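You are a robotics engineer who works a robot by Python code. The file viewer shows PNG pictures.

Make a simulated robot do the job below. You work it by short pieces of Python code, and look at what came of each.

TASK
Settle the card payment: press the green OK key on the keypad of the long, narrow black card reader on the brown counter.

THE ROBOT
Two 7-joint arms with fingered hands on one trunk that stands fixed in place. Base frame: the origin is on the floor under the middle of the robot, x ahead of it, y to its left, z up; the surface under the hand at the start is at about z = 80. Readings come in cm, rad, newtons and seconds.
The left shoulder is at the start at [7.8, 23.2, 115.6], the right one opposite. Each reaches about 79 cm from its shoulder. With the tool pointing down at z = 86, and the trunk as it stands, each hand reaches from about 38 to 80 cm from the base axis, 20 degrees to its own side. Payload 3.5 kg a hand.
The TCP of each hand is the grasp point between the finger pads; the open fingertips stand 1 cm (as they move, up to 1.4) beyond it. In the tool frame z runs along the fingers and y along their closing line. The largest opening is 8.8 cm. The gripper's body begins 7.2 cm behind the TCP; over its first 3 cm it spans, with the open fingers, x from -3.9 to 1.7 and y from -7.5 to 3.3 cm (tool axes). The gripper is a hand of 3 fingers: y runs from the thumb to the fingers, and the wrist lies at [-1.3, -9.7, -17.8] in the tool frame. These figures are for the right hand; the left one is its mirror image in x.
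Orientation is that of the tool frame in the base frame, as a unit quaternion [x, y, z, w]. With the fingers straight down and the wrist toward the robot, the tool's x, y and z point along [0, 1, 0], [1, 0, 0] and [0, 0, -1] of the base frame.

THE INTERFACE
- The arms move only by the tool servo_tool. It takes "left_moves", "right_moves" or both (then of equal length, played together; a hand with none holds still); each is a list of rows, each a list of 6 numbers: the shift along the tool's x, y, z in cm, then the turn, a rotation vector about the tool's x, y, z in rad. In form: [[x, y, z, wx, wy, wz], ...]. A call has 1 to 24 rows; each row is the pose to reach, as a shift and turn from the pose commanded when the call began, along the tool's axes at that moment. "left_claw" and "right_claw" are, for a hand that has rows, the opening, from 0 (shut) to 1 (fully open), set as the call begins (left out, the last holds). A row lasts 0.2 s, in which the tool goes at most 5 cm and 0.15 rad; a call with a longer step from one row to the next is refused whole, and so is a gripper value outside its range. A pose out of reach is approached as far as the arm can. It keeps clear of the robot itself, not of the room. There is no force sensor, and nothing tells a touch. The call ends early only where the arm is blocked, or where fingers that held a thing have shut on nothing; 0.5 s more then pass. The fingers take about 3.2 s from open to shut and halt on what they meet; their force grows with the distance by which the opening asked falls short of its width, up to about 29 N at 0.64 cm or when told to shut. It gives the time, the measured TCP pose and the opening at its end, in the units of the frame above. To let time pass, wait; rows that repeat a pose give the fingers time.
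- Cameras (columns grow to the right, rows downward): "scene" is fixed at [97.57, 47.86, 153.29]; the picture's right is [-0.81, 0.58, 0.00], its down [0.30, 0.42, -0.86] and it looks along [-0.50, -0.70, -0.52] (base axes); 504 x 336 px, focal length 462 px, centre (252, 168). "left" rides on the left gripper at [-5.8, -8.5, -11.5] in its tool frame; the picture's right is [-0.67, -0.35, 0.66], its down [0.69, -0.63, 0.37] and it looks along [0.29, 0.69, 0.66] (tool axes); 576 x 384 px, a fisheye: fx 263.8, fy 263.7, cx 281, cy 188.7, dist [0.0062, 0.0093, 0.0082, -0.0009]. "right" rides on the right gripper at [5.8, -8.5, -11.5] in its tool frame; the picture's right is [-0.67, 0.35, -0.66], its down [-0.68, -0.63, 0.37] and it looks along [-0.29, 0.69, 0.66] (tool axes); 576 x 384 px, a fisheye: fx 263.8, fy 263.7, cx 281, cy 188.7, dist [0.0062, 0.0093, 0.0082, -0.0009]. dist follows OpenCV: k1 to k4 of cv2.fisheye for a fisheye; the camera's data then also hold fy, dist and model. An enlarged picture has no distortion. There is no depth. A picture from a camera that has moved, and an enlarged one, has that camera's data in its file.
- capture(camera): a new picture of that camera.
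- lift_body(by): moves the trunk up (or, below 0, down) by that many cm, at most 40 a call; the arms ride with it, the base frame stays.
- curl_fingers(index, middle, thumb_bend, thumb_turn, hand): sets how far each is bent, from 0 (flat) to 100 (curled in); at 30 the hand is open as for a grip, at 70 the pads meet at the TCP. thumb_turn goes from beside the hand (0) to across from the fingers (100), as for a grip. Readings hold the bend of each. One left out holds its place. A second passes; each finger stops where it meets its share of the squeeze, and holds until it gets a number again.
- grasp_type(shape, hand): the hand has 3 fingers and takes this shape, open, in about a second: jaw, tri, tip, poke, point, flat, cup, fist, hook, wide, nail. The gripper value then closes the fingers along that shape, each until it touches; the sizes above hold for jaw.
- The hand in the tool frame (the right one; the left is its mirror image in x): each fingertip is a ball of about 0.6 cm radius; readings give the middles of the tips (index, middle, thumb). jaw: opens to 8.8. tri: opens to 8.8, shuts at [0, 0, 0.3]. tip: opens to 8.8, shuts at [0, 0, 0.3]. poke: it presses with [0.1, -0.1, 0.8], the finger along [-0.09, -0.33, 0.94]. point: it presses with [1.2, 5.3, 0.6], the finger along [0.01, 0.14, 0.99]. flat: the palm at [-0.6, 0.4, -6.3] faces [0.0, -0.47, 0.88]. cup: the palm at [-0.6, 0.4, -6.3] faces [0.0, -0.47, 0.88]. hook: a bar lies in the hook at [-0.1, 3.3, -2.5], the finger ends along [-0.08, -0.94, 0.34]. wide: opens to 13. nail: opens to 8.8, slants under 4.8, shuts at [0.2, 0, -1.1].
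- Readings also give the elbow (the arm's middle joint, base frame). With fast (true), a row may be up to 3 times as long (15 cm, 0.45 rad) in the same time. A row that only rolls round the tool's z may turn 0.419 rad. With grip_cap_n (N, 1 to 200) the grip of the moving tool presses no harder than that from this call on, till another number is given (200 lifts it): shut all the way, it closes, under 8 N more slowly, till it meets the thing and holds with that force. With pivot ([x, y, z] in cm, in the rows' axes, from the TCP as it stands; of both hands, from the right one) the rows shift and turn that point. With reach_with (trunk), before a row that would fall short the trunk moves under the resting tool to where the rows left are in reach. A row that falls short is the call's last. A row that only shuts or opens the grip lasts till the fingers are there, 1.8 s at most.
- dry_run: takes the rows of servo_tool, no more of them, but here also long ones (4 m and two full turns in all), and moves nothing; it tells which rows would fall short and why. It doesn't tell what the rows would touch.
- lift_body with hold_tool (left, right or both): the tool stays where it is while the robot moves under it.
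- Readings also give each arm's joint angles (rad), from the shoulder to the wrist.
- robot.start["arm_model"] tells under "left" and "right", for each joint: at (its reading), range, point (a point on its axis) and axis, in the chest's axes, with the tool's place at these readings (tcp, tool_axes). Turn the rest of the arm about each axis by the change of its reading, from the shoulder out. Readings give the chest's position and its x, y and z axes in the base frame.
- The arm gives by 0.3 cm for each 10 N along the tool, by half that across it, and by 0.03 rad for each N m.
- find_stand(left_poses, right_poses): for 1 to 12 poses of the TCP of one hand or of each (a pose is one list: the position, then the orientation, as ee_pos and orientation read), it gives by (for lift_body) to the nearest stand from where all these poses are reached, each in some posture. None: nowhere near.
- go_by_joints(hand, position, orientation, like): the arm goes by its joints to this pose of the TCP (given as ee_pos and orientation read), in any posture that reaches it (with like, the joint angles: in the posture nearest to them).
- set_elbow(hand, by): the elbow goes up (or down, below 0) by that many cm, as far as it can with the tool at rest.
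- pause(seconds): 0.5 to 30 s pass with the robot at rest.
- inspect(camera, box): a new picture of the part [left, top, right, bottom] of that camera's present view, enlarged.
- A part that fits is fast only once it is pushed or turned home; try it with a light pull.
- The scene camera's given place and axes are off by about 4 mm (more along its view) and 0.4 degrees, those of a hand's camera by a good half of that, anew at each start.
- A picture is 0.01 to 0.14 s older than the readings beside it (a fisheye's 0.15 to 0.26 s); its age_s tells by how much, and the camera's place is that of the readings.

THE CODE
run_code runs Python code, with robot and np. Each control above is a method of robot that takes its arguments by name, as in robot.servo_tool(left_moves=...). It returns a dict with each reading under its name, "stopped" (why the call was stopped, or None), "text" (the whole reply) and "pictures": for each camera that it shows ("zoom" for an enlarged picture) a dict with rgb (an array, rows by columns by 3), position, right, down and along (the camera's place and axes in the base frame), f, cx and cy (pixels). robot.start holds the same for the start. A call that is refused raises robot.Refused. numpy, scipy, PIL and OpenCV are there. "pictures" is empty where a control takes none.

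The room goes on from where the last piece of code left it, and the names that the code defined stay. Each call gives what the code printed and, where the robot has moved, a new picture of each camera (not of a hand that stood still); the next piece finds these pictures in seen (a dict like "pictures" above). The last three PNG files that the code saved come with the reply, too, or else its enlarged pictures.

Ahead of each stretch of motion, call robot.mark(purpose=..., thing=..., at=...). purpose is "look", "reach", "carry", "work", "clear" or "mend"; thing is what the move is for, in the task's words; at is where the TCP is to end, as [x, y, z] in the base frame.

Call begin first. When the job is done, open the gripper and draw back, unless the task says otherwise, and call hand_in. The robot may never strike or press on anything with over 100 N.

Request:
begin()

```text
The code runs in /workdir/runs/start0.
t: 0.0
left_ee_pos: [46.62, -3.41, 110.86]
left_orientation: [0.706, 0.708, 0.0, 0.0]
left_finger_gap: 8.76
left_shape: jaw
left_bend: [30.0, 30.0, 30.0, 97.0]
left_fingertips: [[-0.55, 4.97, 0.14], [0.85, 4.98, 0.34], [0.0, -4.88, 0.11]]
left_joint angles: [2.053, 0.661, -1.276, 1.824, 1.972, -1.957, 2.246]
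left_elbow: [35.15, 26.86, 127.72]
right_ee_pos: [39.17, -40.14, 110.71]
right_orientation: [0.707, 0.707, 0.0, 0.0]
right_finger_gap: 8.76
right_shape: jaw
right_bend: [30.0, 30.0, 30.0, 97.0]
right_fingertips: [[0.5, 4.95, 0.13], [-0.95, 4.97, 0.31], [-0.09, -4.99, 0.07]]
right_joint angles: [-0.269, 1.641, 0.923, 2.133, 2.091, -1.682, 1.079]
right_elbow: [6.32, -54.21, 117.15]
trunk travel left (down, up): [-21.4, 24.1]
chest position: [1.88, -0.08, 113.52]
chest axes: [[0.9878, 0.0006, -0.1558], [-0.0004, 1.0, 0.0016], [0.1558, -0.0015, 0.9878]]
at 0 s; pictures: scene, right, left
```

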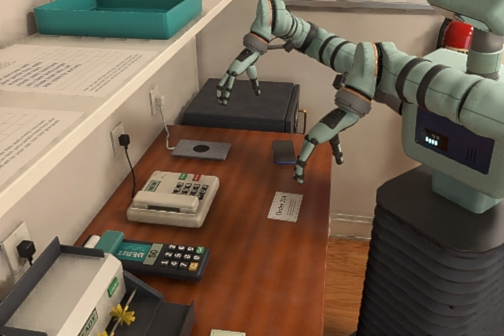

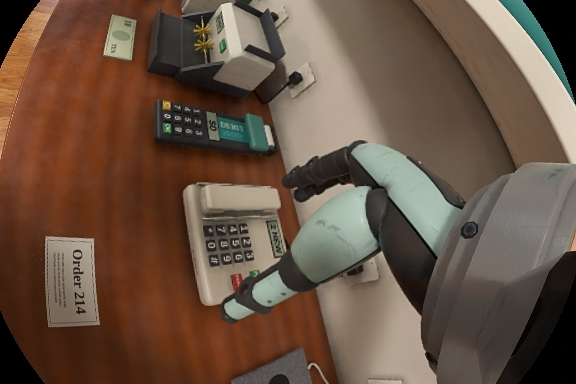

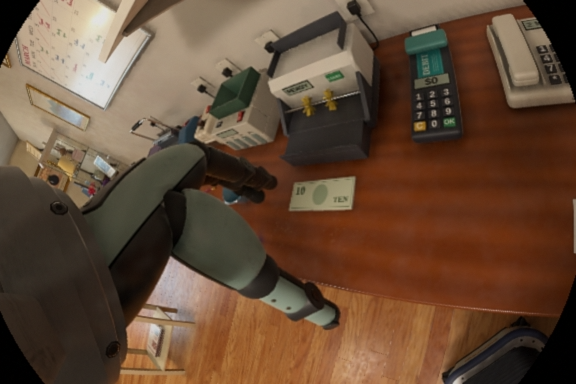

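```python
from PIL import Image
P=robot.start['pictures']
for k,v in P.items():
    print(k,{a:(b if a!='rgb' else b.shape) for a,b in v.items()})
Z={}
for cam,box in [('scene',[140,230,224,286]),('left',[395,85,479,141]),('right',[140,92,224,148])]:
    r=robot.inspect(camera=cam,box=box)
    z=r['pictures']['zoom'];Z[cam]=z
    print(cam,{a:(b if a!='rgb' else b.shape) for a,b in z.items()})
    Image.fromarray(z['rgb']).save(f'z_{cam}.png')
print(robot.start['arm_model'])
```

```text
scene {'position': array([ 97.57,  47.86, 153.29]), 'right': array([-0.8144,  0.5804,  0.    ]), 'down': array([ 0.2996,  0.4204, -0.8565]), 'along': array([-0.4971, -0.6975, -0.5162]), 'f': 461.6, 'cx': 252.0, 'cy': 168.0, 'age_s': 0.09, 'rgb': (336, 504, 3)}
right {'position': array([ 30.69, -34.18, 122.15]), 'right': array([ 0.3506, -0.6705,  0.6538]), 'down': array([-0.6292, -0.6858, -0.3658]), 'along': array([ 0.6936, -0.2833, -0.6623]), 'f': 263.8, 'cx': 281.0, 'cy': 188.7, 'fy': 263.7, 'dist': array([ 0.0062,  0.0093,  0.0082, -0.0009]), 'model': 'fisheye', 'age_s': 0.218, 'rgb': (384, 576, 3)}
left {'position': array([ 38.21,  -9.21, 122.26]), 'right': array([-0.3485, -0.6698, -0.6556]), 'down': array([-0.6303,  0.6852, -0.3651]), 'along': array([ 0.6937,  0.286 , -0.6609]), 'f': 263.8, 'cx': 281.0, 'cy': 188.7, 'fy': 263.7, 'dist': array([ 0.0062,  0.0093,  0.0082, -0.0009]), 'model': 'fisheye', 'age_s': 0.226, 'rgb': (384, 576, 3)}
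scene {'position': array([ 97.57,  47.86, 153.29]), 'right': array([-0.8144,  0.5804,  0.    ]), 'down': array([ 0.2996,  0.4204, -0.8565]), 'along': array([-0.4971, -0.6975, -0.5162]), 'f': 2769.5, 'cx': 672.0, 'cy': -372.0, 'age_s': 0.09, 'rgb': (336, 504, 3)}
left {'position': array([ 38.21,  -9.21, 122.26]), 'right': array([-0.3485, -0.6698, -0.6556]), 'down': array([-0.6303,  0.6852, -0.3651]), 'along': array([ 0.6937,  0.286 , -0.6609]), 'f': 1112.1, 'cx': -518.1, 'cy': 682.8, 'age_s': 0.226, 'rgb': (576, 576, 3)}
right {'position': array([ 30.69, -34.18, 122.15]), 'right': array([ 0.3506, -0.6705,  0.6538]), 'down': array([-0.6292, -0.6858, -0.3658]), 'along': array([ 0.6936, -0.2833, -0.6623]), 'f': 1442.8, 'cx': 894.9, 'cy': 708.8, 'age_s': 0.218, 'rgb': (576, 576, 3)}
{'left': {'at': [2.05233, 0.66113, -1.27653, 1.82387, 1.97292, -1.95617, 2.24659], 'range': [[-1.15192, 2.96706], [-0.40143, 2.56563], [-2.56563, 2.56563], [0.03491, 2.51327], [-2.86234, 2.86234], [-2.86234, 2.86234], [-3.00197, 3.00197]], 'point': [[3.69, 17.48, 0.06], [5.45, 23.36, 2.84], [12.93, 25.26, 7.54], [30.85, 26.87, 18.89], [32.85, 17.61, 20.42], [31.92, -1.8, 20.38], [35.88, -1.81, 16.56]], 'axis': [[0.0005, -0.9558, -0.294], [-0.4655, -0.2605, 0.8459], [-0.8278, -0.2102, -0.5202], [0.5363, -0.024, -0.8437], [0.0477, 0.9989, 0.0019], [-0.8294, 0.5406, -0.1409], [-0.7201, 0.0013, 0.6939]], 'slides': [False, False, False, False, False, False, False], 'tcp': [44.29, -3.11, 4.35], 'tool_axes': [[-0.0008, 1.0, -0.0028], [0.9875, 0.0012, 0.1575], [0.1575, -0.0026, -0.9875]]}, 'right': {'at': [-0.26808, 1.64131, 0.92398, 2.13314, 2.0909, -1.68232, 1.07792], 'range': [[-1.15192, 2.96706], [-0.40143, 2.56563], [-2.56563, 2.56563], [0.03491, 2.51327], [-2.86234, 2.86234], [-2.86234, 2.86234], [-3.00197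, 3.00197]], 'point': [[3.68, -17.12, 0.11], [3.15, -23.84, 0.19], [2.6, -32.83, 0.91], [3.59, -53.79, 4.37], [11.03, -51.36, 9.92], [24.57, -41.02, 19.28], [28.53, -41.03, 15.46]], 'axis': [[-0.001, -0.9549, 0.297], [-0.9649, 0.0789, 0.2504], [-0.0607, -0.995, 0.0796], [-0.6161, 0.1001, 0.7813], [0.6968, 0.5319, 0.4813], [0.8897, -0.4089, 0.2031], [0.7199, -0.0015, -0.6941]], 'slides': [False, False, False, False, False, False, False], 'tcp': [36.93, -39.79, 3.24], 'tool_axes': [[-0.0004, 1.0, -0.0025], [0.9876, 0.0007, 0.1572], [0.1572, -0.0024, -0.9876]]}}
at 0 s; pictures: z_scene.png, z_left.png, z_right.png
```

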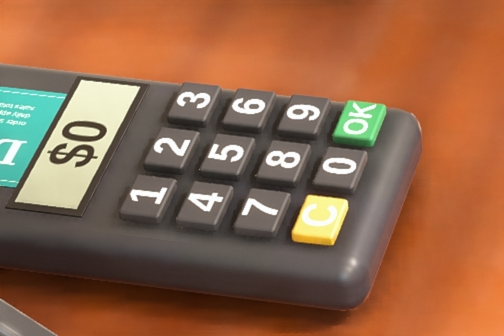

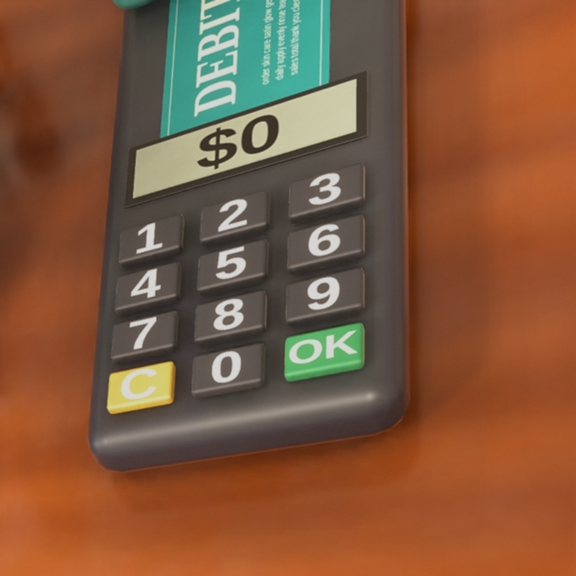

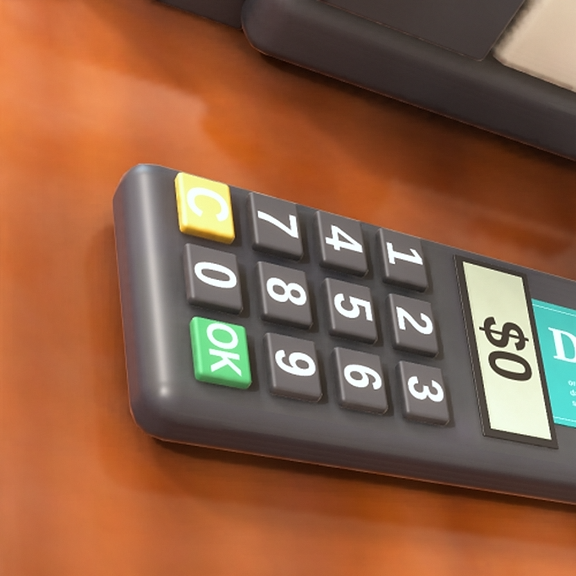

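```python
def ray(z,u,v):
    d=z['right']*(u-z['cx'])/z['f']+z['down']*(v-z['cy'])/z['f']+z['along']
    return np.array(z['position']),d/np.linalg.norm(d)
def tri(rs):
    A=np.zeros((3,3));b=np.zeros(3)
    for p,d in rs:
        M=np.eye(3)-np.outer(d,d);A+=M;b+=M@p
    x=np.linalg.solve(A,b)
    return x,[np.linalg.norm(np.cross(x-p,d)) for p,d in rs]
K={'OK':dict(scene=(360,120),left=(324,348),right=(221,349)),
'C':dict(scene=(320,216),left=(140,385),right=(205,205)),
'0':dict(scene=(340,167),left=(226,367),right=(213,275)),
'3':dict(scene=(195,101),left=(325,188),right=(424,388)),
'1':dict(scene=(148,196),left=(149,237),right=(403,256)),
'9':dict(scene=(304,113),left=(323,293),right=(293,363))}
for k,o in K.items():
    rs={c:ray(Z[c],*uv) for c,uv in o.items()}
    print(k,*[np.round(a,2) for a in tri(list(rs.values()))], 'LR',np.round(tri([rs['left'],rs['right']])[0],2),'LS',np.round(tri([rs['left'],rs['scene']])[0],2),'RS',np.round(tri([rs['right'],rs['scene']])[0],2))
for cam in ['scene','left','right']:
    Image.fromarray(P[cam]['rgb']).resize((1152,768),Image.LANCZOS).save(f'f_{cam}.png')
```

```text
OK [ 60.95 -24.95  83.25] [0.64 0.31 0.38] LR [ 61.39 -25.21  83.01] LS [ 60.84 -24.62  83.46] RS [ 60.82 -24.93  83.1 ]
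C [ 64.76 -21.15  83.26] [0.58 0.3  0.37] LR [ 65.32 -21.35  82.88] LS [ 64.65 -20.83  83.49] RS [ 64.61 -21.17  83.11]
0 [ 62.88 -23.03  83.27] [0.61 0.32 0.37] LR [ 63.39 -23.27  82.95] LS [ 62.77 -22.7   83.51] RS [ 62.74 -23.04  83.12]
3 [ 65.55 -29.55  83.37] [0.69 0.35 0.39] LR [ 66.04 -29.87  83.17] LS [ 65.43 -29.18  83.57] RS [ 65.43 -29.54  83.19]
1 [ 69.37 -25.76  83.35] [0.64 0.36 0.37] LR [ 69.96 -26.04  83.04] LS [ 69.25 -25.41  83.57] RS [ 69.23 -25.78  83.16]
9 [ 62.49 -26.48  83.3 ] [0.64 0.33 0.38] LR [ 62.99 -26.76  83.02] LS [ 62.39 -26.12  83.54] RS [ 62.36 -26.48  83.14]
at 0 s; pictures: f_scene.png, f_left.png, f_right.png
```

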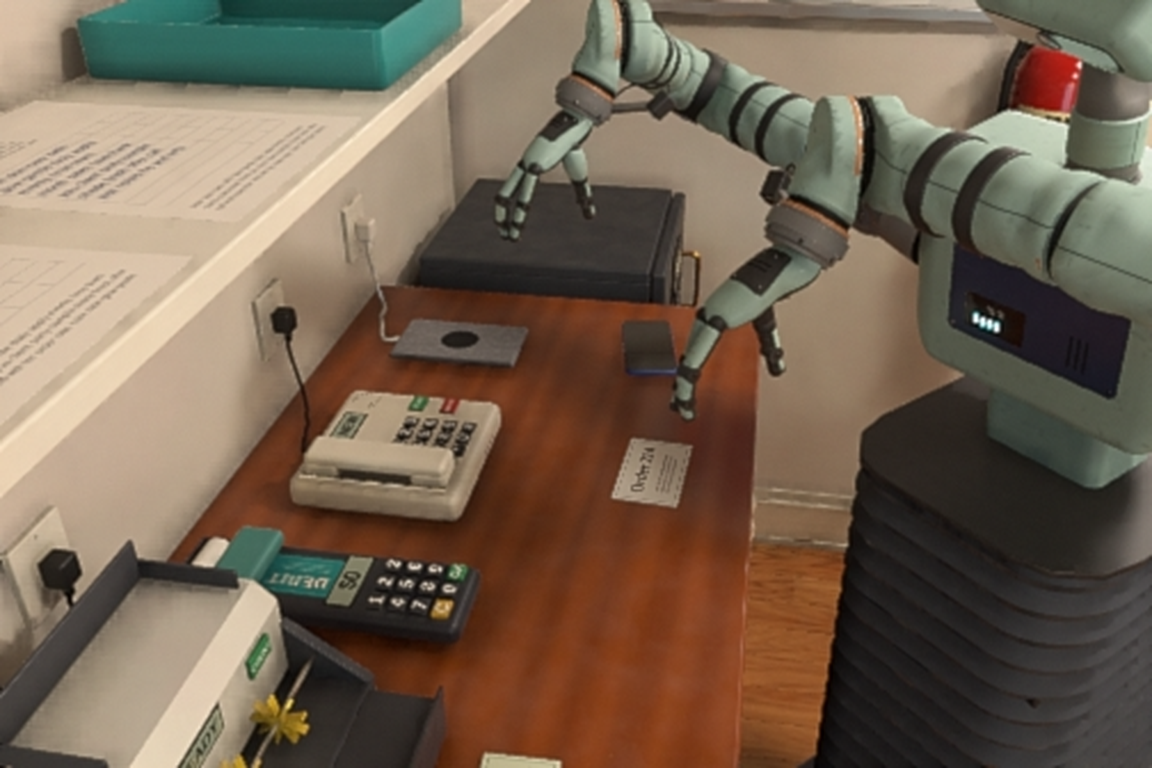

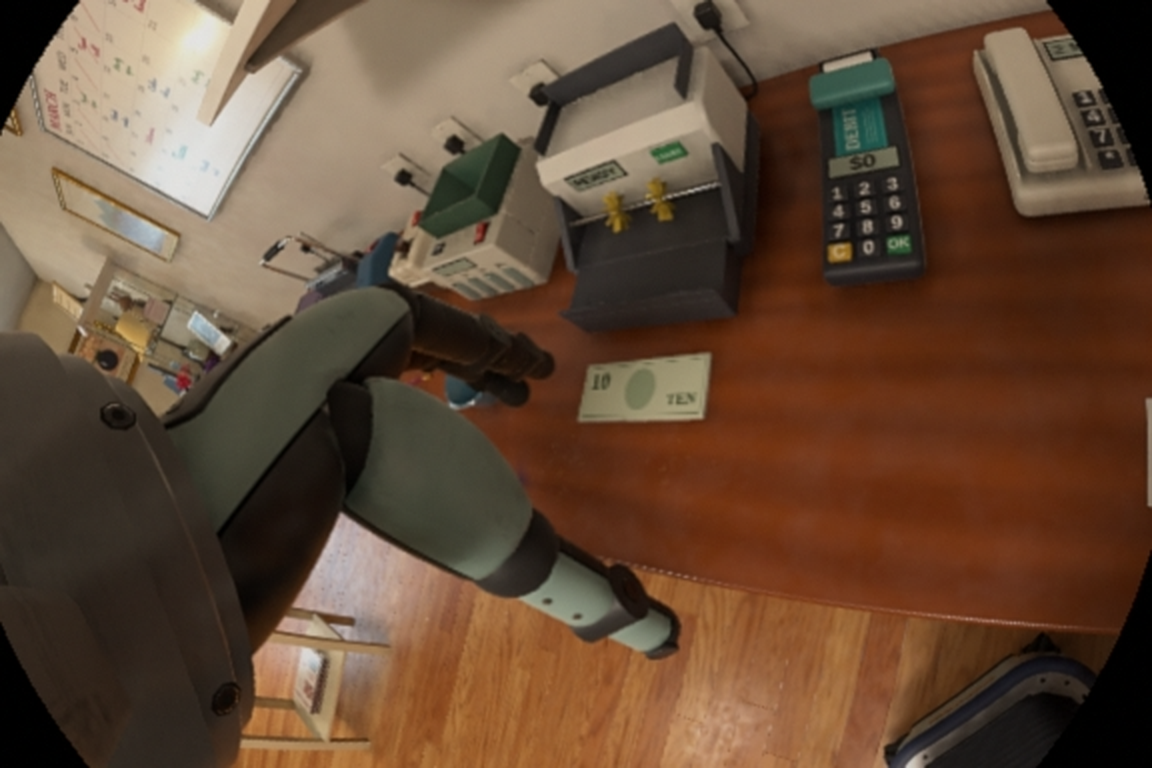

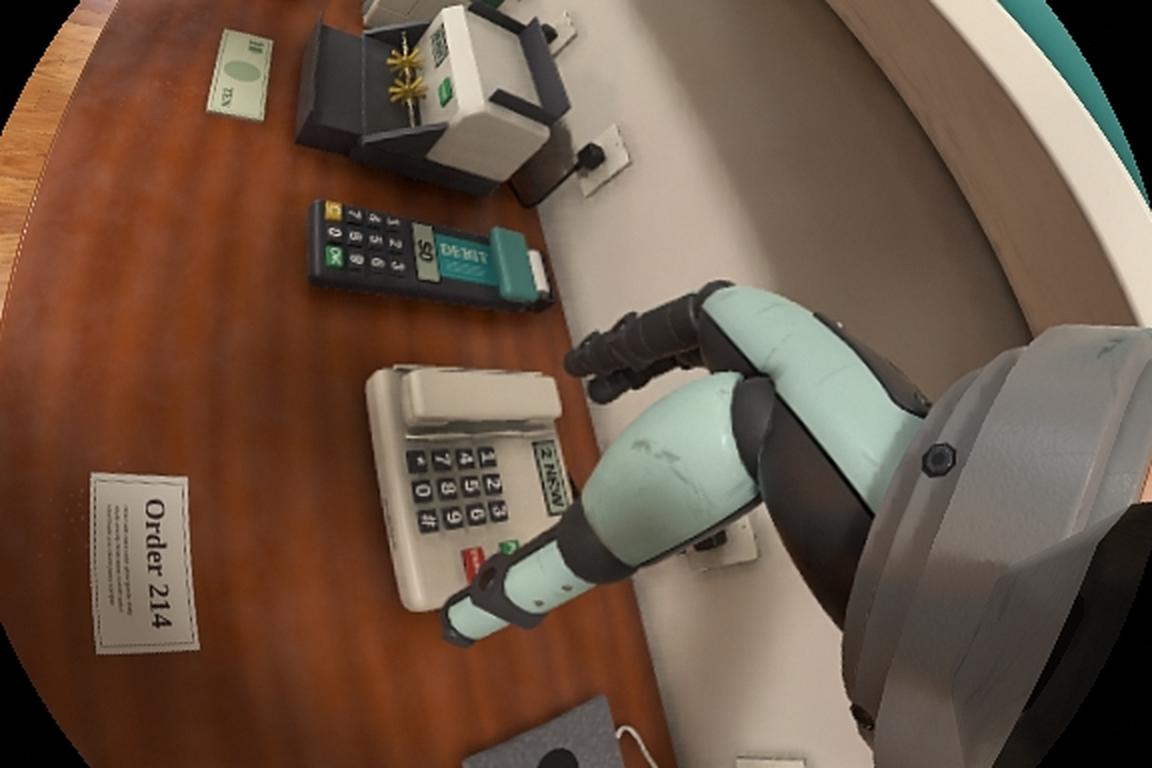

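```python
import cv2
from scipy.spatial.transform import Rotation as R
def fray(z,u,v):
    if z.get('model')=='fisheye':
        Km=np.array([[z['f'],0,z['cx']],[0,z['fy'],z['cy']],[0,0,1]])
        a,b=cv2.fisheye.undistortPoints(np.array([[[u,v]]],float),Km,np.array(z['dist']))[0,0]
        d=z['right']*a+z['down']*b+z['along'];return np.array(z['position']),d/np.linalg.norm(d)
    return ray(z,u,v)
def atz(r,h):
    p,d=r;return p+d*(h-p[2])/d[2]
s=1152/504
for n,uv in dict(back1=(380,288),back2=(180,550),front1=(757,400),front2=(740,760),phone1=(458,520),phone2=(295,505),cnt=(443,740)).items():
    print(n,np.round(atz(fray(P['scene'],uv[0]/s,uv[1]/s),80),1))
# shelf lower front edge
p,d1=fray(P['scene'],0,497/s);_,d2=fray(P['scene'],528/s,3/s);n=np.cross(d1,d2)
for uv in [(935,5),(1060,150),(1145,315)]:
    q,d=fray(P['right'],uv[0]/2,uv[1]/2);print('shelf',np.round(q+d*((p-q)@n)/(d@n),1))
def rows_to(pos,quat,poses):
    R0=R.from_quat(quat)
    return [list(map(float,np.r_[R0.inv().apply(np.array(p)-pos),(R0.inv()*r).as_rotvec()])) for p,r in poses]
st=robot.start
R0=R.from_quat(st['right_orientation'])
print(robot.dry_run(right_moves=rows_to(np.array(st['right_ee_pos']),st['right_orientation'],[([61,-25,89],R0),([61,-25,83],R0)]))['text'])
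```

```text
back1 [ 35.2 -93.2  80. ]
back2 [ 81.3 -47.7  80. ]
front1 [ 10.  -34.1  80. ]
front2 [51.4  7.  80. ]
phone1 [ 54.6 -35.   80. ]
phone2 [ 68.2 -48.   80. ]
cnt [70.9 -9.4 80. ]
shelf [ 51.8 -37.5 127.2]
shelf [ 46.6 -42.1 127.4]
shelf [ 43.  -45.8 127.3]
every row is in reach
right fingertips at the last pose, as now bent (base frame): [[65.8, -24.4, 83.0], [65.9, -25.8, 82.9], [55.9, -24.9, 83.1]]
at 0 s; pictures: scene
```

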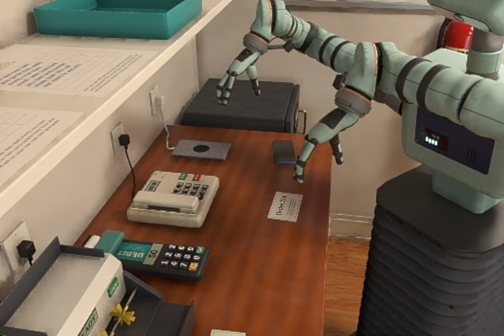

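```python
key=np.array([61.0,-25.0,83.2])
R1=R.from_euler('z',25,degrees=True)*R.from_matrix(np.array([[0,1,0],[1,0,0],[0,0,-1]]).T)
goal=key+[0,0,3.0]-R1.apply([0.1,-0.1,0.8])
robot.mark(purpose='reach',thing='green OK key of the card reader',at=[float(a) for a in goal])
r=robot.grasp_type(shape='poke',hand='right')
print(r['text'])
p0=np.array(r['right_ee_pos']);q0=r['right_orientation'];Ra=R.from_quat(q0)
N=14;poses=[]
c=goal+[-3,-2,12]
for i in range(1,N+1):
    t=i/N;u=t*t*(3-2*t)*0.6+0.4*t
    p=(1-u)**2*p0+2*u*(1-u)*c+u*u*goal
    poses.append((p,Ra*R.from_rotvec((Ra.inv()*R1).as_rotvec()*u)))
rows=rows_to(p0,q0,poses)
print(np.round(np.linalg.norm(np.diff(np.vstack([np.zeros(6),rows])[:,:3],axis=0),axis=1),1))
d=robot.dry_run(right_moves=rows);print(d['text'])
if 'every row is in reach' in d['text']:
    r=robot.servo_tool(right_moves=rows);print(r['text'])
```

```text
t: 1.6
left_ee_pos: [46.58, -3.43, 110.81]
left_orientation: [0.706, 0.708, 0.0, -0.001]
left_finger_gap: 8.76
left_shape: jaw
left_bend: [30.0, 30.0, 30.0, 97.0]
left_fingertips: [[-0.55, 4.97, 0.14], [0.85, 4.98, 0.34], [0.0, -4.88, 0.11]]
left_joint angles: [2.053, 0.661, -1.278, 1.824, 1.974, -1.957, 2.248]
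left_elbow: [35.15, 26.86, 127.72]
right_ee_pos: [39.12, -40.15, 110.72]
right_orientation: [0.708, 0.707, 0.0, -0.001]
right_finger_gap: 0.0
right_shape: poke
right_bend: [65.0, 91.0, 100.0, 94.0]
right_fingertips: [[0.1, 0.57, 0.36], [-0.73, -0.31, -3.8], [0.83, 0.11, -3.17]]
right_joint angles: [-0.269, 1.641, 0.925, 2.133, 2.093, -1.684, 1.079]
right_elbow: [6.2, -53.88, 117.4]
trunk travel left (down, up): [-21.4, 24.1]
chest position: [1.87, -0.08, 113.52]
chest axes: [[0.9878, 0.0003, -0.1558], [0.0, 1.0, 0.0016], [0.1558, -0.0016, 0.9878]]
[1.9 2.6 3.1 3.5 3.6 3.6 3.4 3.2 2.9 2.5 2.2 1.8 1.4 0.9]
every row is in reach
right fingertips at the last pose, as now bent (base frame): [[61.6, -24.6, 86.8], [61.1, -25.7, 91.0], [60.8, -24.1, 90.4]]
t: 6.1
left_ee_pos: [46.62, -3.46, 110.88]
left_orientation: [0.706, 0.708, 0.0, -0.001]
left_finger_gap: 8.76
left_shape: jaw
left_bend: [30.0, 30.0, 30.0, 97.0]
left_fingertips: [[-0.55, 4.97, 0.14], [0.85, 4.98, 0.34], [0.0, -4.88, 0.11]]
left_joint angles: [2.054, 0.658, -1.278, 1.824, 1.976, -1.958, 2.25]
left_elbow: [35.34, 26.62, 127.76]
right_ee_pos: [61.06, -24.99, 87.26]
right_orientation: [0.538, 0.843, 0.0, -0.002]
right_finger_gap: 0.0
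right_shape: poke
right_bend: [71.0, 93.0, 100.0, 100.0]
right_fingertips: [[0.19, -0.06, 0.32], [-0.71, -0.34, -3.93], [0.54, -0.28, -3.48]]
right_joint angles: [0.895, 0.909, -0.572, 1.527, 1.4, -1.297, 0.508]
right_elbow: [26.99, -43.21, 101.71]
right joints allow a turn about the tool's z of: [1.92, -1.396]
trunk travel left (down, up): [-21.4, 24.1]
chest position: [2.01, -0.01, 113.69]
chest axes: [[0.9877, 0.0002, -0.1562], [0.0, 1.0, 0.0011], [0.1562, -0.0011, 0.9877]]
at 6 s; pictures: scene, right
```

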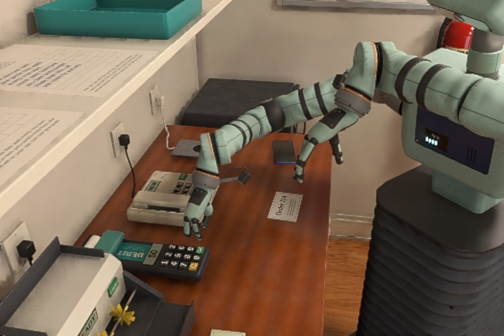

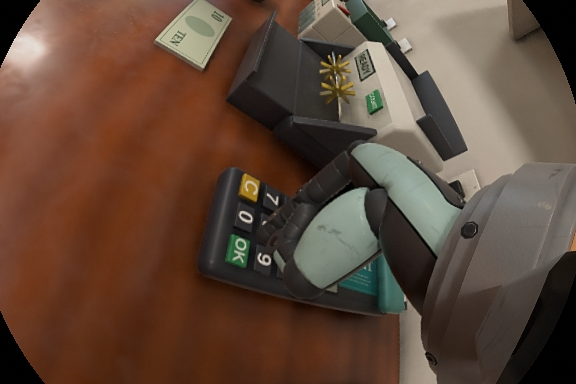

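```python
Z2={}
for cam,box in [('scene',[156,220,240,276]),('left',[415,80,499,136]),('right',[205,190,305,290])]:
    rr=robot.inspect(camera=cam,box=box)
    z=rr['pictures']['zoom'];Z2[cam]=z
    print(cam,{a:(b if a!='rgb' else b.shape) for a,b in z.items()})
def proj(z,x):
    d=np.array(x)-z['position'];w=d@z['along']
    return np.array([z['cx']+z['f']*(d@z['right'])/w,z['cy']+z['f']*(d@z['down'])/w]),w
tip=np.array(r['right_ee_pos'])+R.from_quat(r['right_orientation']).apply(r['right_fingertips'][0])
print(tip)
for cam,z in Z2.items():
    im=cv2.resize(z['rgb'],None,fx=2,fy=2,interpolation=cv2.INTER_CUBIC)
    uv,w=proj(z,tip);cv2.circle(im,tuple(int(a) for a in uv*2),int(2*0.6*z['f']/w),(255,0,0),1)
    uk,w=proj(z,key);cv2.drawMarker(im,tuple(int(a) for a in uk*2),(255,0,0),cv2.MARKER_CROSS,14,1)
    print(cam,uv,uk)
    Image.fromarray(im).save(f'z_{cam}.png')
```

```text
scene {'position': array([ 97.57,  47.86, 153.29]), 'right': array([-0.8144,  0.5804,  0.    ]), 'down': array([ 0.2996,  0.4204, -0.8565]), 'along': array([-0.4971, -0.6975, -0.5162]), 'f': 2769.5, 'cx': 576.0, 'cy': -312.0, 'age_s': 0.075, 'rgb': (336, 504, 3)}
left {'position': array([ 38.15,  -9.23, 122.46]), 'right': array([-0.3466, -0.6696, -0.657 ]), 'down': array([-0.6306,  0.6848, -0.3652]), 'along': array([ 0.6944,  0.2877, -0.6595]), 'f': 983.1, 'cx': -554.1, 'cy': 678.6, 'age_s': 0.244, 'rgb': (576, 576, 3)}
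right {'position': array([ 50.81, -23.39,  98.83]), 'right': array([ 0.5995, -0.4608,  0.6545]), 'down': array([-0.2821, -0.8868, -0.3659]), 'along': array([ 0.749 ,  0.0348, -0.6616]), 'f': 1402.5, 'cx': 439.2, 'cy': -6.9, 'age_s': 0.236, 'rgb': (576, 576, 3)}
[ 60.92448184 -24.84225531  86.94077229]
scene [244.43346218  98.29058418] [246.71902105 173.68940183]
left [178.5723086  336.79313081] [196.88297767 391.48367867]
right [343.64117547 246.86503191] [174.69798516 327.51327889]
at 6 s; pictures: z_scene.png, z_left.png, z_right.png
```

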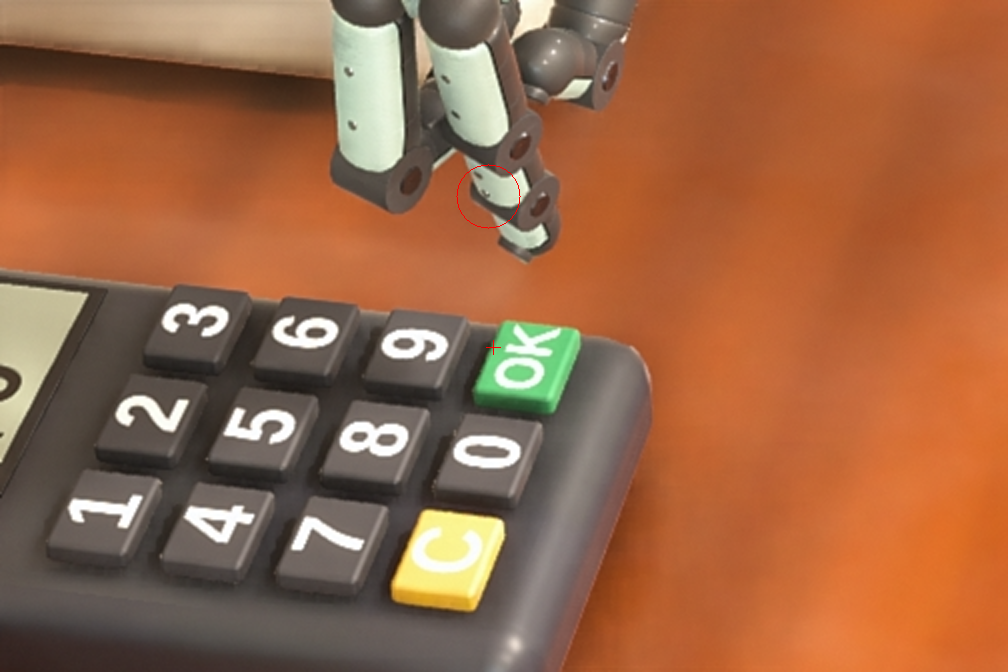

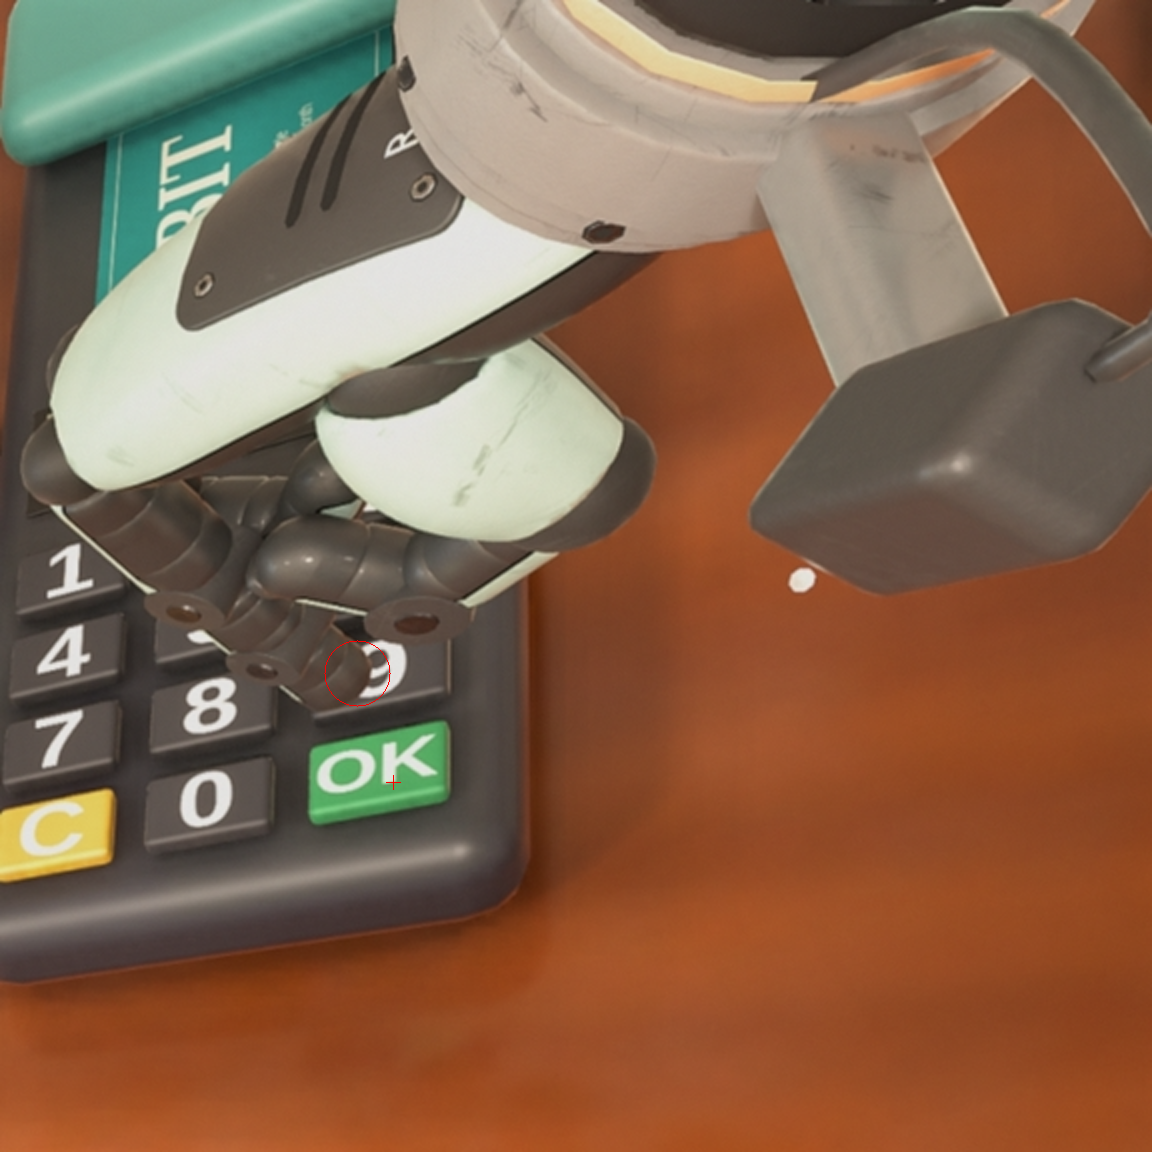

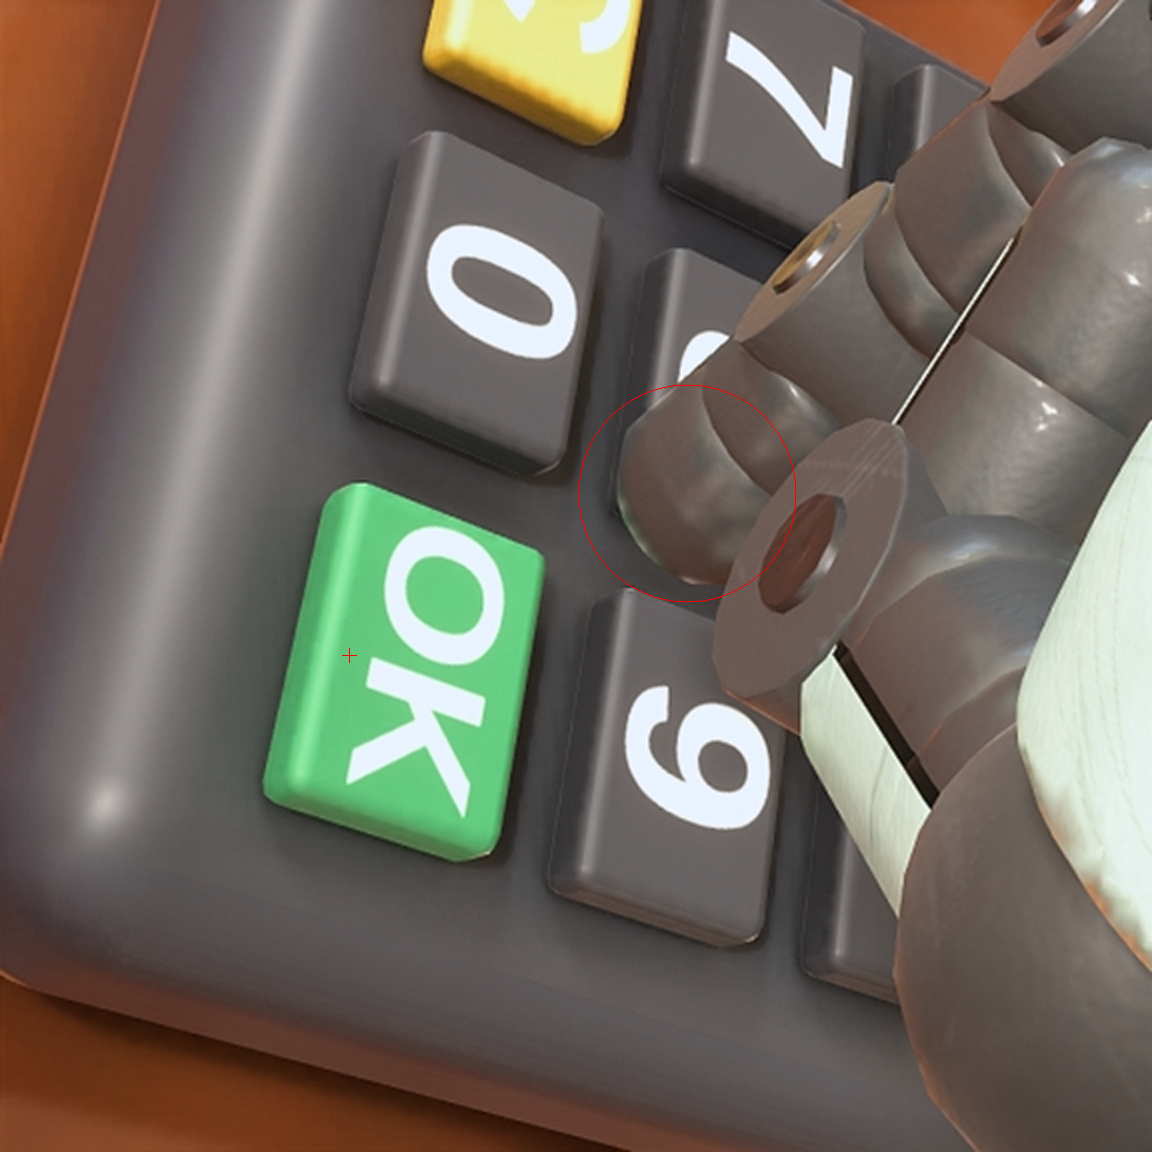

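```python
T=dict(scene=(530,228),left=(338,675),right=(708,490))
O=dict(scene=(528,360),left=(378,764),right=(424,668))
xt,e=tri([ray(Z2[c],T[c][0]/2,T[c][1]/2) for c in T]);print('tip',xt,e)
xk,e=tri([ray(Z2[c],O[c][0]/2,O[c][1]/2) for c in T]);print('key',xk,e,'diff',xk-xt)
rs={}
for c in T:
    off=proj(Z2[c],tip)[0]-np.array(T[c])/2
    rs[c]=ray(Z2[c],*(np.array(O[c])/2+off))
x,e=tri(list(rs.values()));print('corrected',x,e,x-tip)
for a,b in [('scene','left'),('scene','right'),('left','right')]:print(a,b,tri([rs[a],rs[b]]))
print('right twice',tri([ray(Z['right'],221,349),ray(Z2['right'],212,334)]))
```

```text
tip [ 60.86434985 -24.51381168  86.89079232] [np.float64(0.672815513452531), np.float64(0.3060024928071098), np.float64(0.40677512731098875)]
key [ 61.00171197 -24.86889507  83.4989069 ] [np.float64(0.7254873054390749), np.float64(0.31998161711444245), np.float64(0.4530331244427766)] diff [ 0.13736212 -0.35508339 -3.39188542]
corrected [ 61.03941739 -25.19984616  83.57133073] [np.float64(0.036918978866073905), np.float64(0.01651829480046087), np.float64(0.03019325319998014)] [ 0.11493555 -0.35759085 -3.36944155]
scene left (array([ 61.03510519, -25.17443986,  83.58300226]), [np.float64(0.0221705958148415), np.float64(0.022170595814839083)])
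scene right (array([ 61.03099985, -25.20580335,  83.56172517]), [np.float64(0.03213527969397068), np.float64(0.032135279693975734)])
left right (array([ 61.11636653, -25.24057878,  83.47407013]), [np.float64(0.0006655319316473912), np.float64(0.0006655319316557246)])
right twice (array([ 61.26830635, -25.28329846,  83.29074669]), [np.float64(0.10518041514898922), np.float64(0.10518041514901509)])
at 6 s; pictures: none, as the robot has not moved
```

```python
dxy=np.array([0.12,-0.35,0])
press=goal+dxy+[0,0,-3.3]
robot.mark(purpose='work',thing='green OK key of the card reader',at=[float(a) for a in press])
poses=[(goal+dxy*f+[0,0,-h],R1) for f,h in [(0.5,0.6),(0.9,1.3),(1,1.9),(1,2.4),(1,2.75),(1,3.05),(1,3.3)]]
r=robot.servo_tool(right_moves=rows_to(goal,R1.as_quat(),poses));print(r['text'],press)
for cam,box in [('scene',[140,225,224,281]),('left',[415,80,499,136]),('right',[205,190,305,290])]:
    z=robot.inspect(camera=cam,box=box)['pictures']['zoom']
    Image.fromarray(cv2.resize(z['rgb'],None,fx=2,fy=2,interpolation=cv2.INTER_CUBIC)).save(f'z_{cam}.png')
```

```text
t: 8.0
left_ee_pos: [46.62, -3.45, 110.87]
left_orientation: [0.706, 0.708, 0.0, -0.001]
left_finger_gap: 8.76
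left_shape: jaw
left_bend: [30.0, 30.0, 30.0, 97.0]
left_fingertips: [[-0.55, 4.97, 0.14], [0.85, 4.98, 0.34], [0.0, -4.88, 0.11]]
left_joint angles: [2.054, 0.658, -1.278, 1.822, 1.976, -1.958, 2.25]
left_elbow: [35.06, 26.4, 127.48]
right_ee_pos: [61.3, -25.27, 84.13]
right_orientation: [0.538, 0.843, 0.001, -0.001]
right_finger_gap: 0.0
right_shape: poke
right_bend: [71.0, 93.0, 100.0, 100.0]
right_fingertips: [[0.19, -0.07, 0.19], [-0.71, -0.34, -3.93], [0.53, -0.32, -3.41]]
right_joint angles: [0.859, 0.871, -0.583, 1.471, 1.347, -1.222, 0.445]
right_elbow: [26.75, -42.38, 100.36]
right joints allow a turn about the tool's z of: [2.443, -1.222]
trunk travel left (down, up): [-21.4, 24.1]
chest position: [1.98, -0.0, 113.7]
chest axes: [[0.9878, 0.0001, -0.1558], [0.0, 1.0, 0.001], [0.1558, -0.0009, 0.9878]] [ 61.2528926  -25.39836895  83.7       ]
at 8 s; pictures: scene, right, z_scene.png, z_left.png, z_right.png
```

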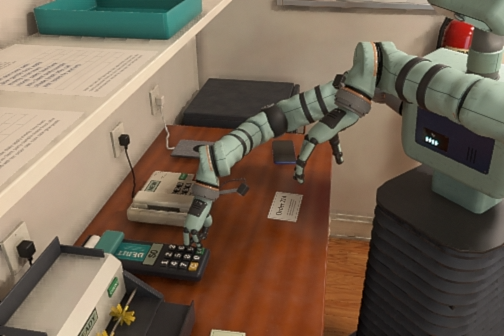

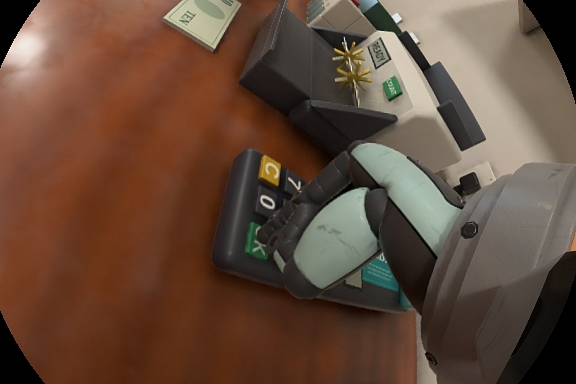

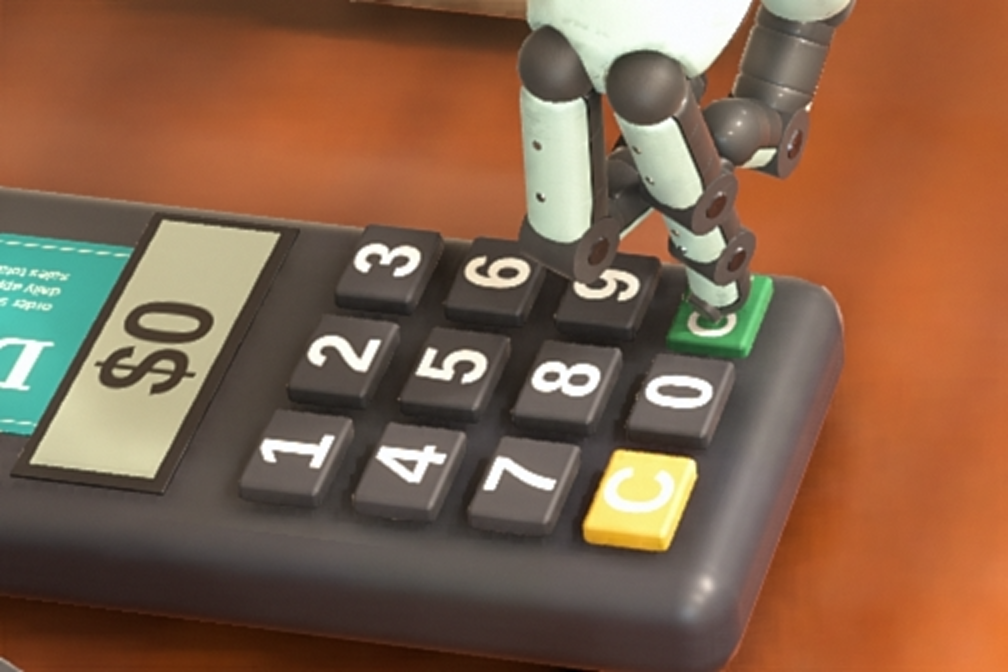

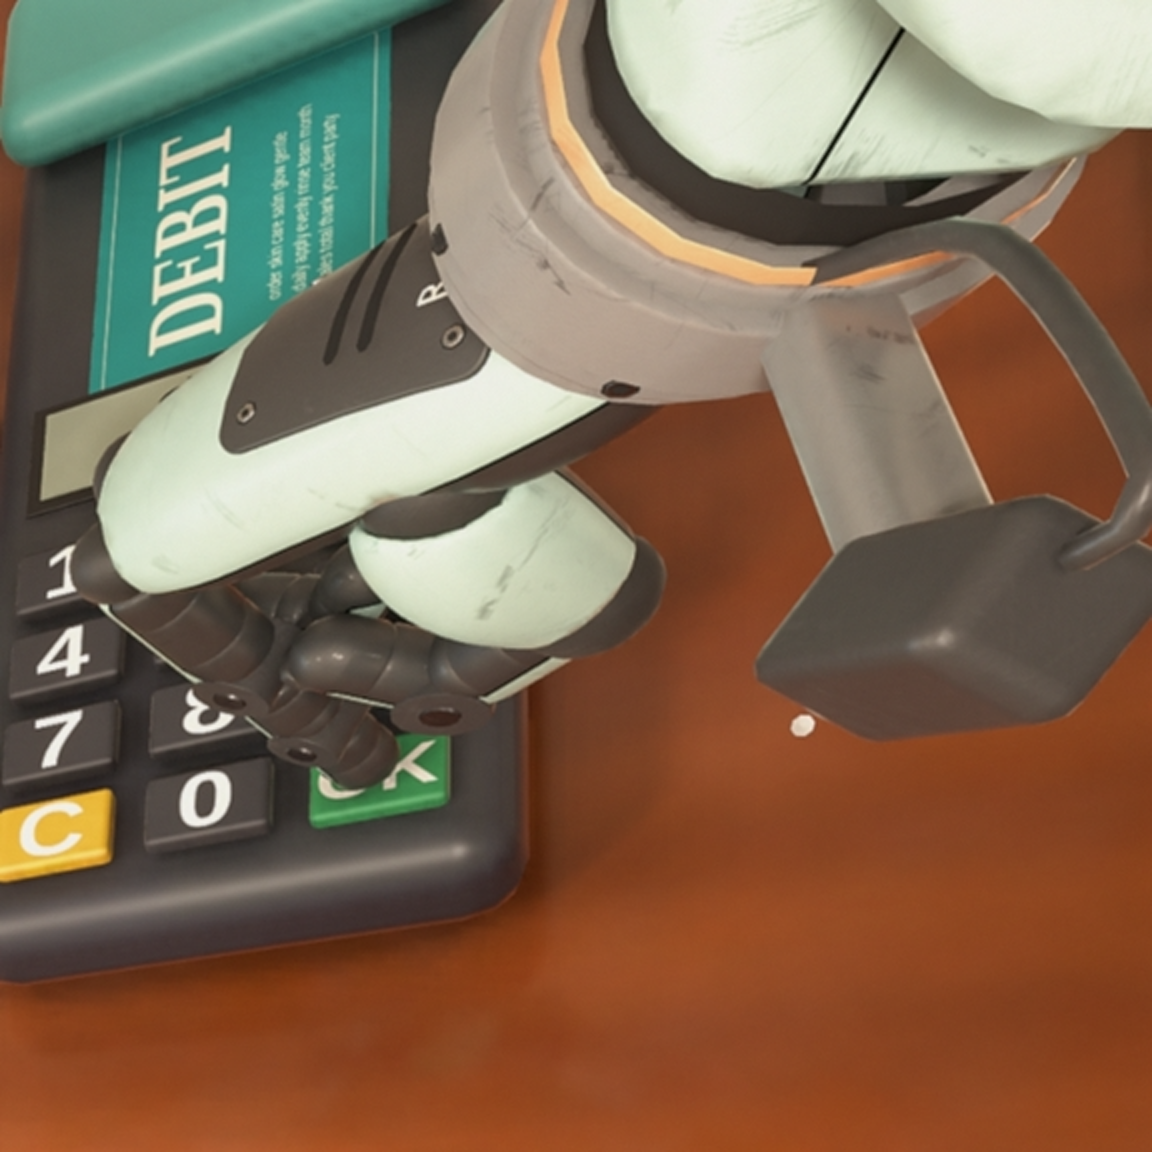

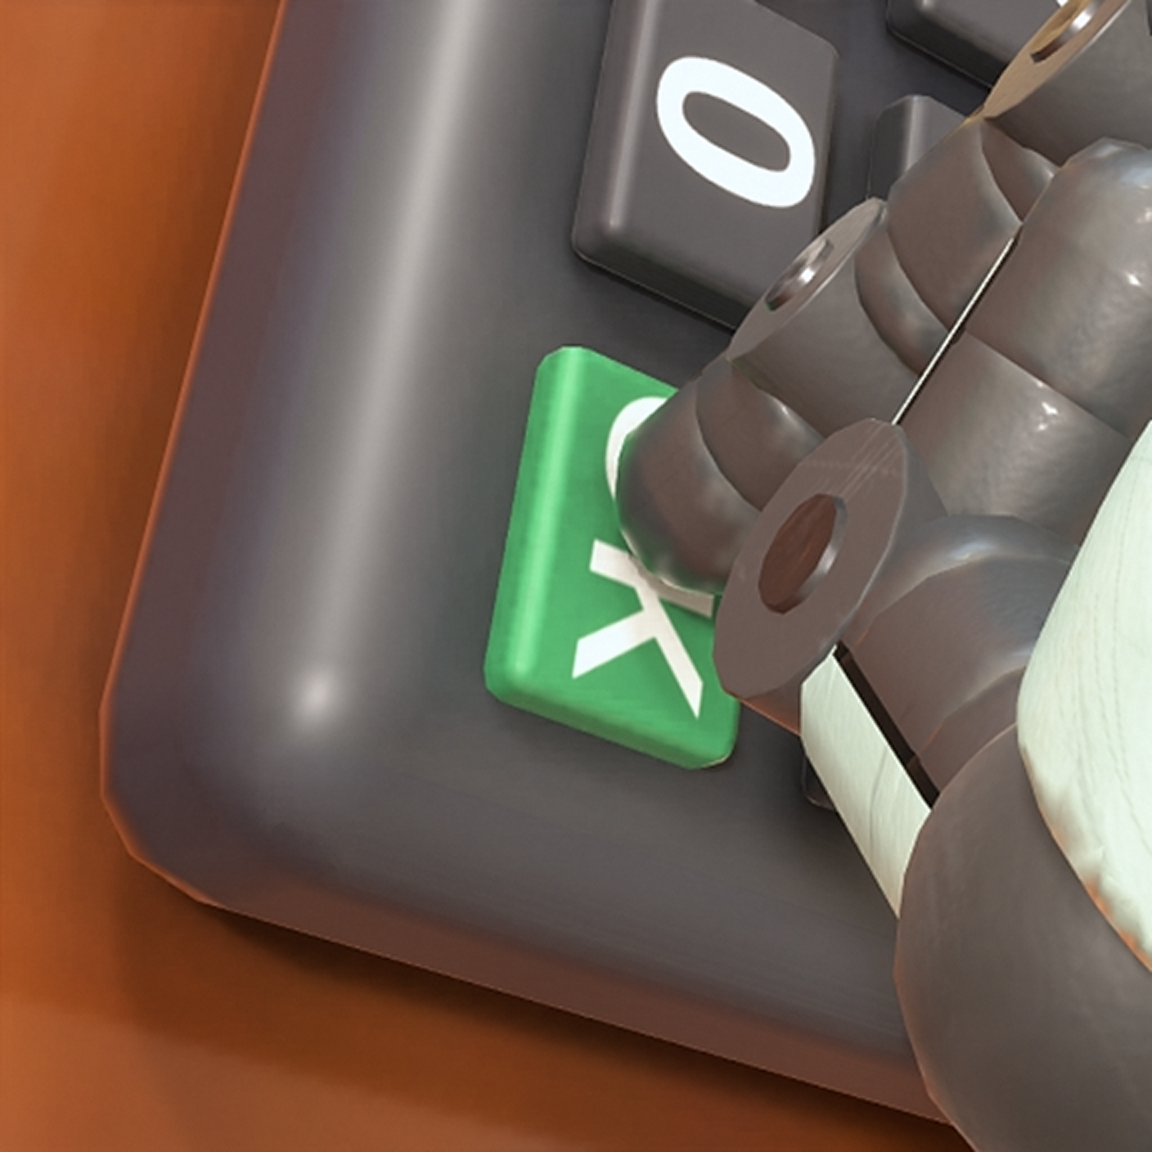

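```python
z=robot.inspect(camera='scene',box=[156,220,240,276])['pictures']['zoom']
a=Z2['scene']['rgb'][140:240,210:320];b=z['rgb'][140:240,210:320]
Zp=z
im=np.hstack([cv2.resize(x,None,fx=6,fy=6,interpolation=cv2.INTER_CUBIC) for x in (a,b)])
Image.fromarray(im).save('cmp.png')
def gm(x):
    x=x.astype(int);return (x[...,1]>x[...,0]+25)&(x[...,1]>x[...,2]+10)
for x in (a,b):
    m=gm(x);print([(c,np.where(m[:,c])[0].min(),np.where(m[:,c])[0].max()) for c in (32,45,60,72,76) if m[:,c].any()])
print('px per cm down',proj(z,[61,-25,82.5])[0]-proj(z,[61,-25,83.5])[0])
```

```text
[(32, np.int64(40), np.int64(62)), (45, np.int64(21), np.int64(63)), (60, np.int64(23), np.int64(66)), (72, np.int64(24), np.int64(54)), (76, np.int64(25), np.int64(44))]
[(32, np.int64(48), np.int64(63)), (45, np.int64(50), np.int64(65)), (60, np.int64(54), np.int64(68)), (72, np.int64(28), np.int64(57)), (76, np.int64(28), np.int64(47))]
px per cm down [ 1.61289096 20.12961802]
at 8 s; pictures: cmp.png
```

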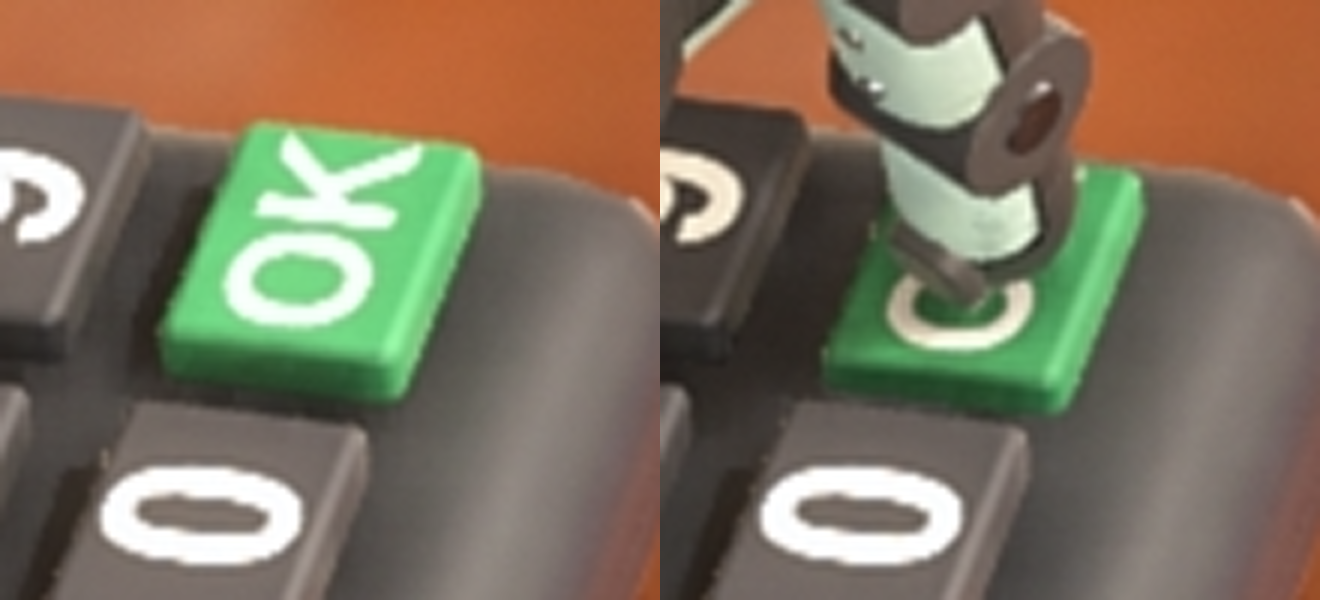

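```python
press2=press+[0,0,-0.3]
robot.mark(purpose='work',thing='green OK key of the card reader',at=[float(a) for a in press2])
r=robot.servo_tool(right_moves=[[0,0,0.15,0,0,0],[0,0,0.3,0,0,0]]);print(r['stopped'],r['right_ee_pos'],r['right_orientation'],r['right_fingertips'],press2)
z=robot.inspect(camera='scene',box=[156,220,240,276])['pictures']['zoom']
c=z['rgb'][140:240,210:320]
Image.fromarray(np.hstack([cv2.resize(x,None,fx=4,fy=4,interpolation=cv2.INTER_CUBIC) for x in (a,b,c)])).save('cmp.png')
for x in (a,b,c):
    m=gm(x);print([(k,int(np.where(m[:,k])[0].min()),int(np.where(m[:,k])[0].max())) for k in (32,45,60,72,76) if m[:,k].any()])
z=robot.inspect(camera='scene',box=[80,205,218,297])['pictures']['zoom']
Image.fromarray(cv2.resize(z['rgb'],None,fx=2,fy=2,interpolation=cv2.INTER_CUBIC)).save('z_scene.png')
```

```text
None [61.21, -25.21, 84.08] [0.538, 0.843, 0.002, 0.0] [[0.19, -0.07, 0.19], [-0.71, -0.34, -3.93], [0.53, -0.32, -3.41]] [ 61.2528926  -25.39836895  83.4       ]
[(32, 40, 62), (45, 21, 63), (60, 23, 66), (72, 24, 54), (76, 25, 44)]
[(32, 48, 63), (45, 50, 65), (60, 54, 68), (72, 28, 57), (76, 28, 47)]
[(32, 47, 63), (45, 49, 65), (60, 54, 68), (72, 28, 57), (76, 28, 47)]
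at 9 s; pictures: scene, cmp.png, z_scene.png
```

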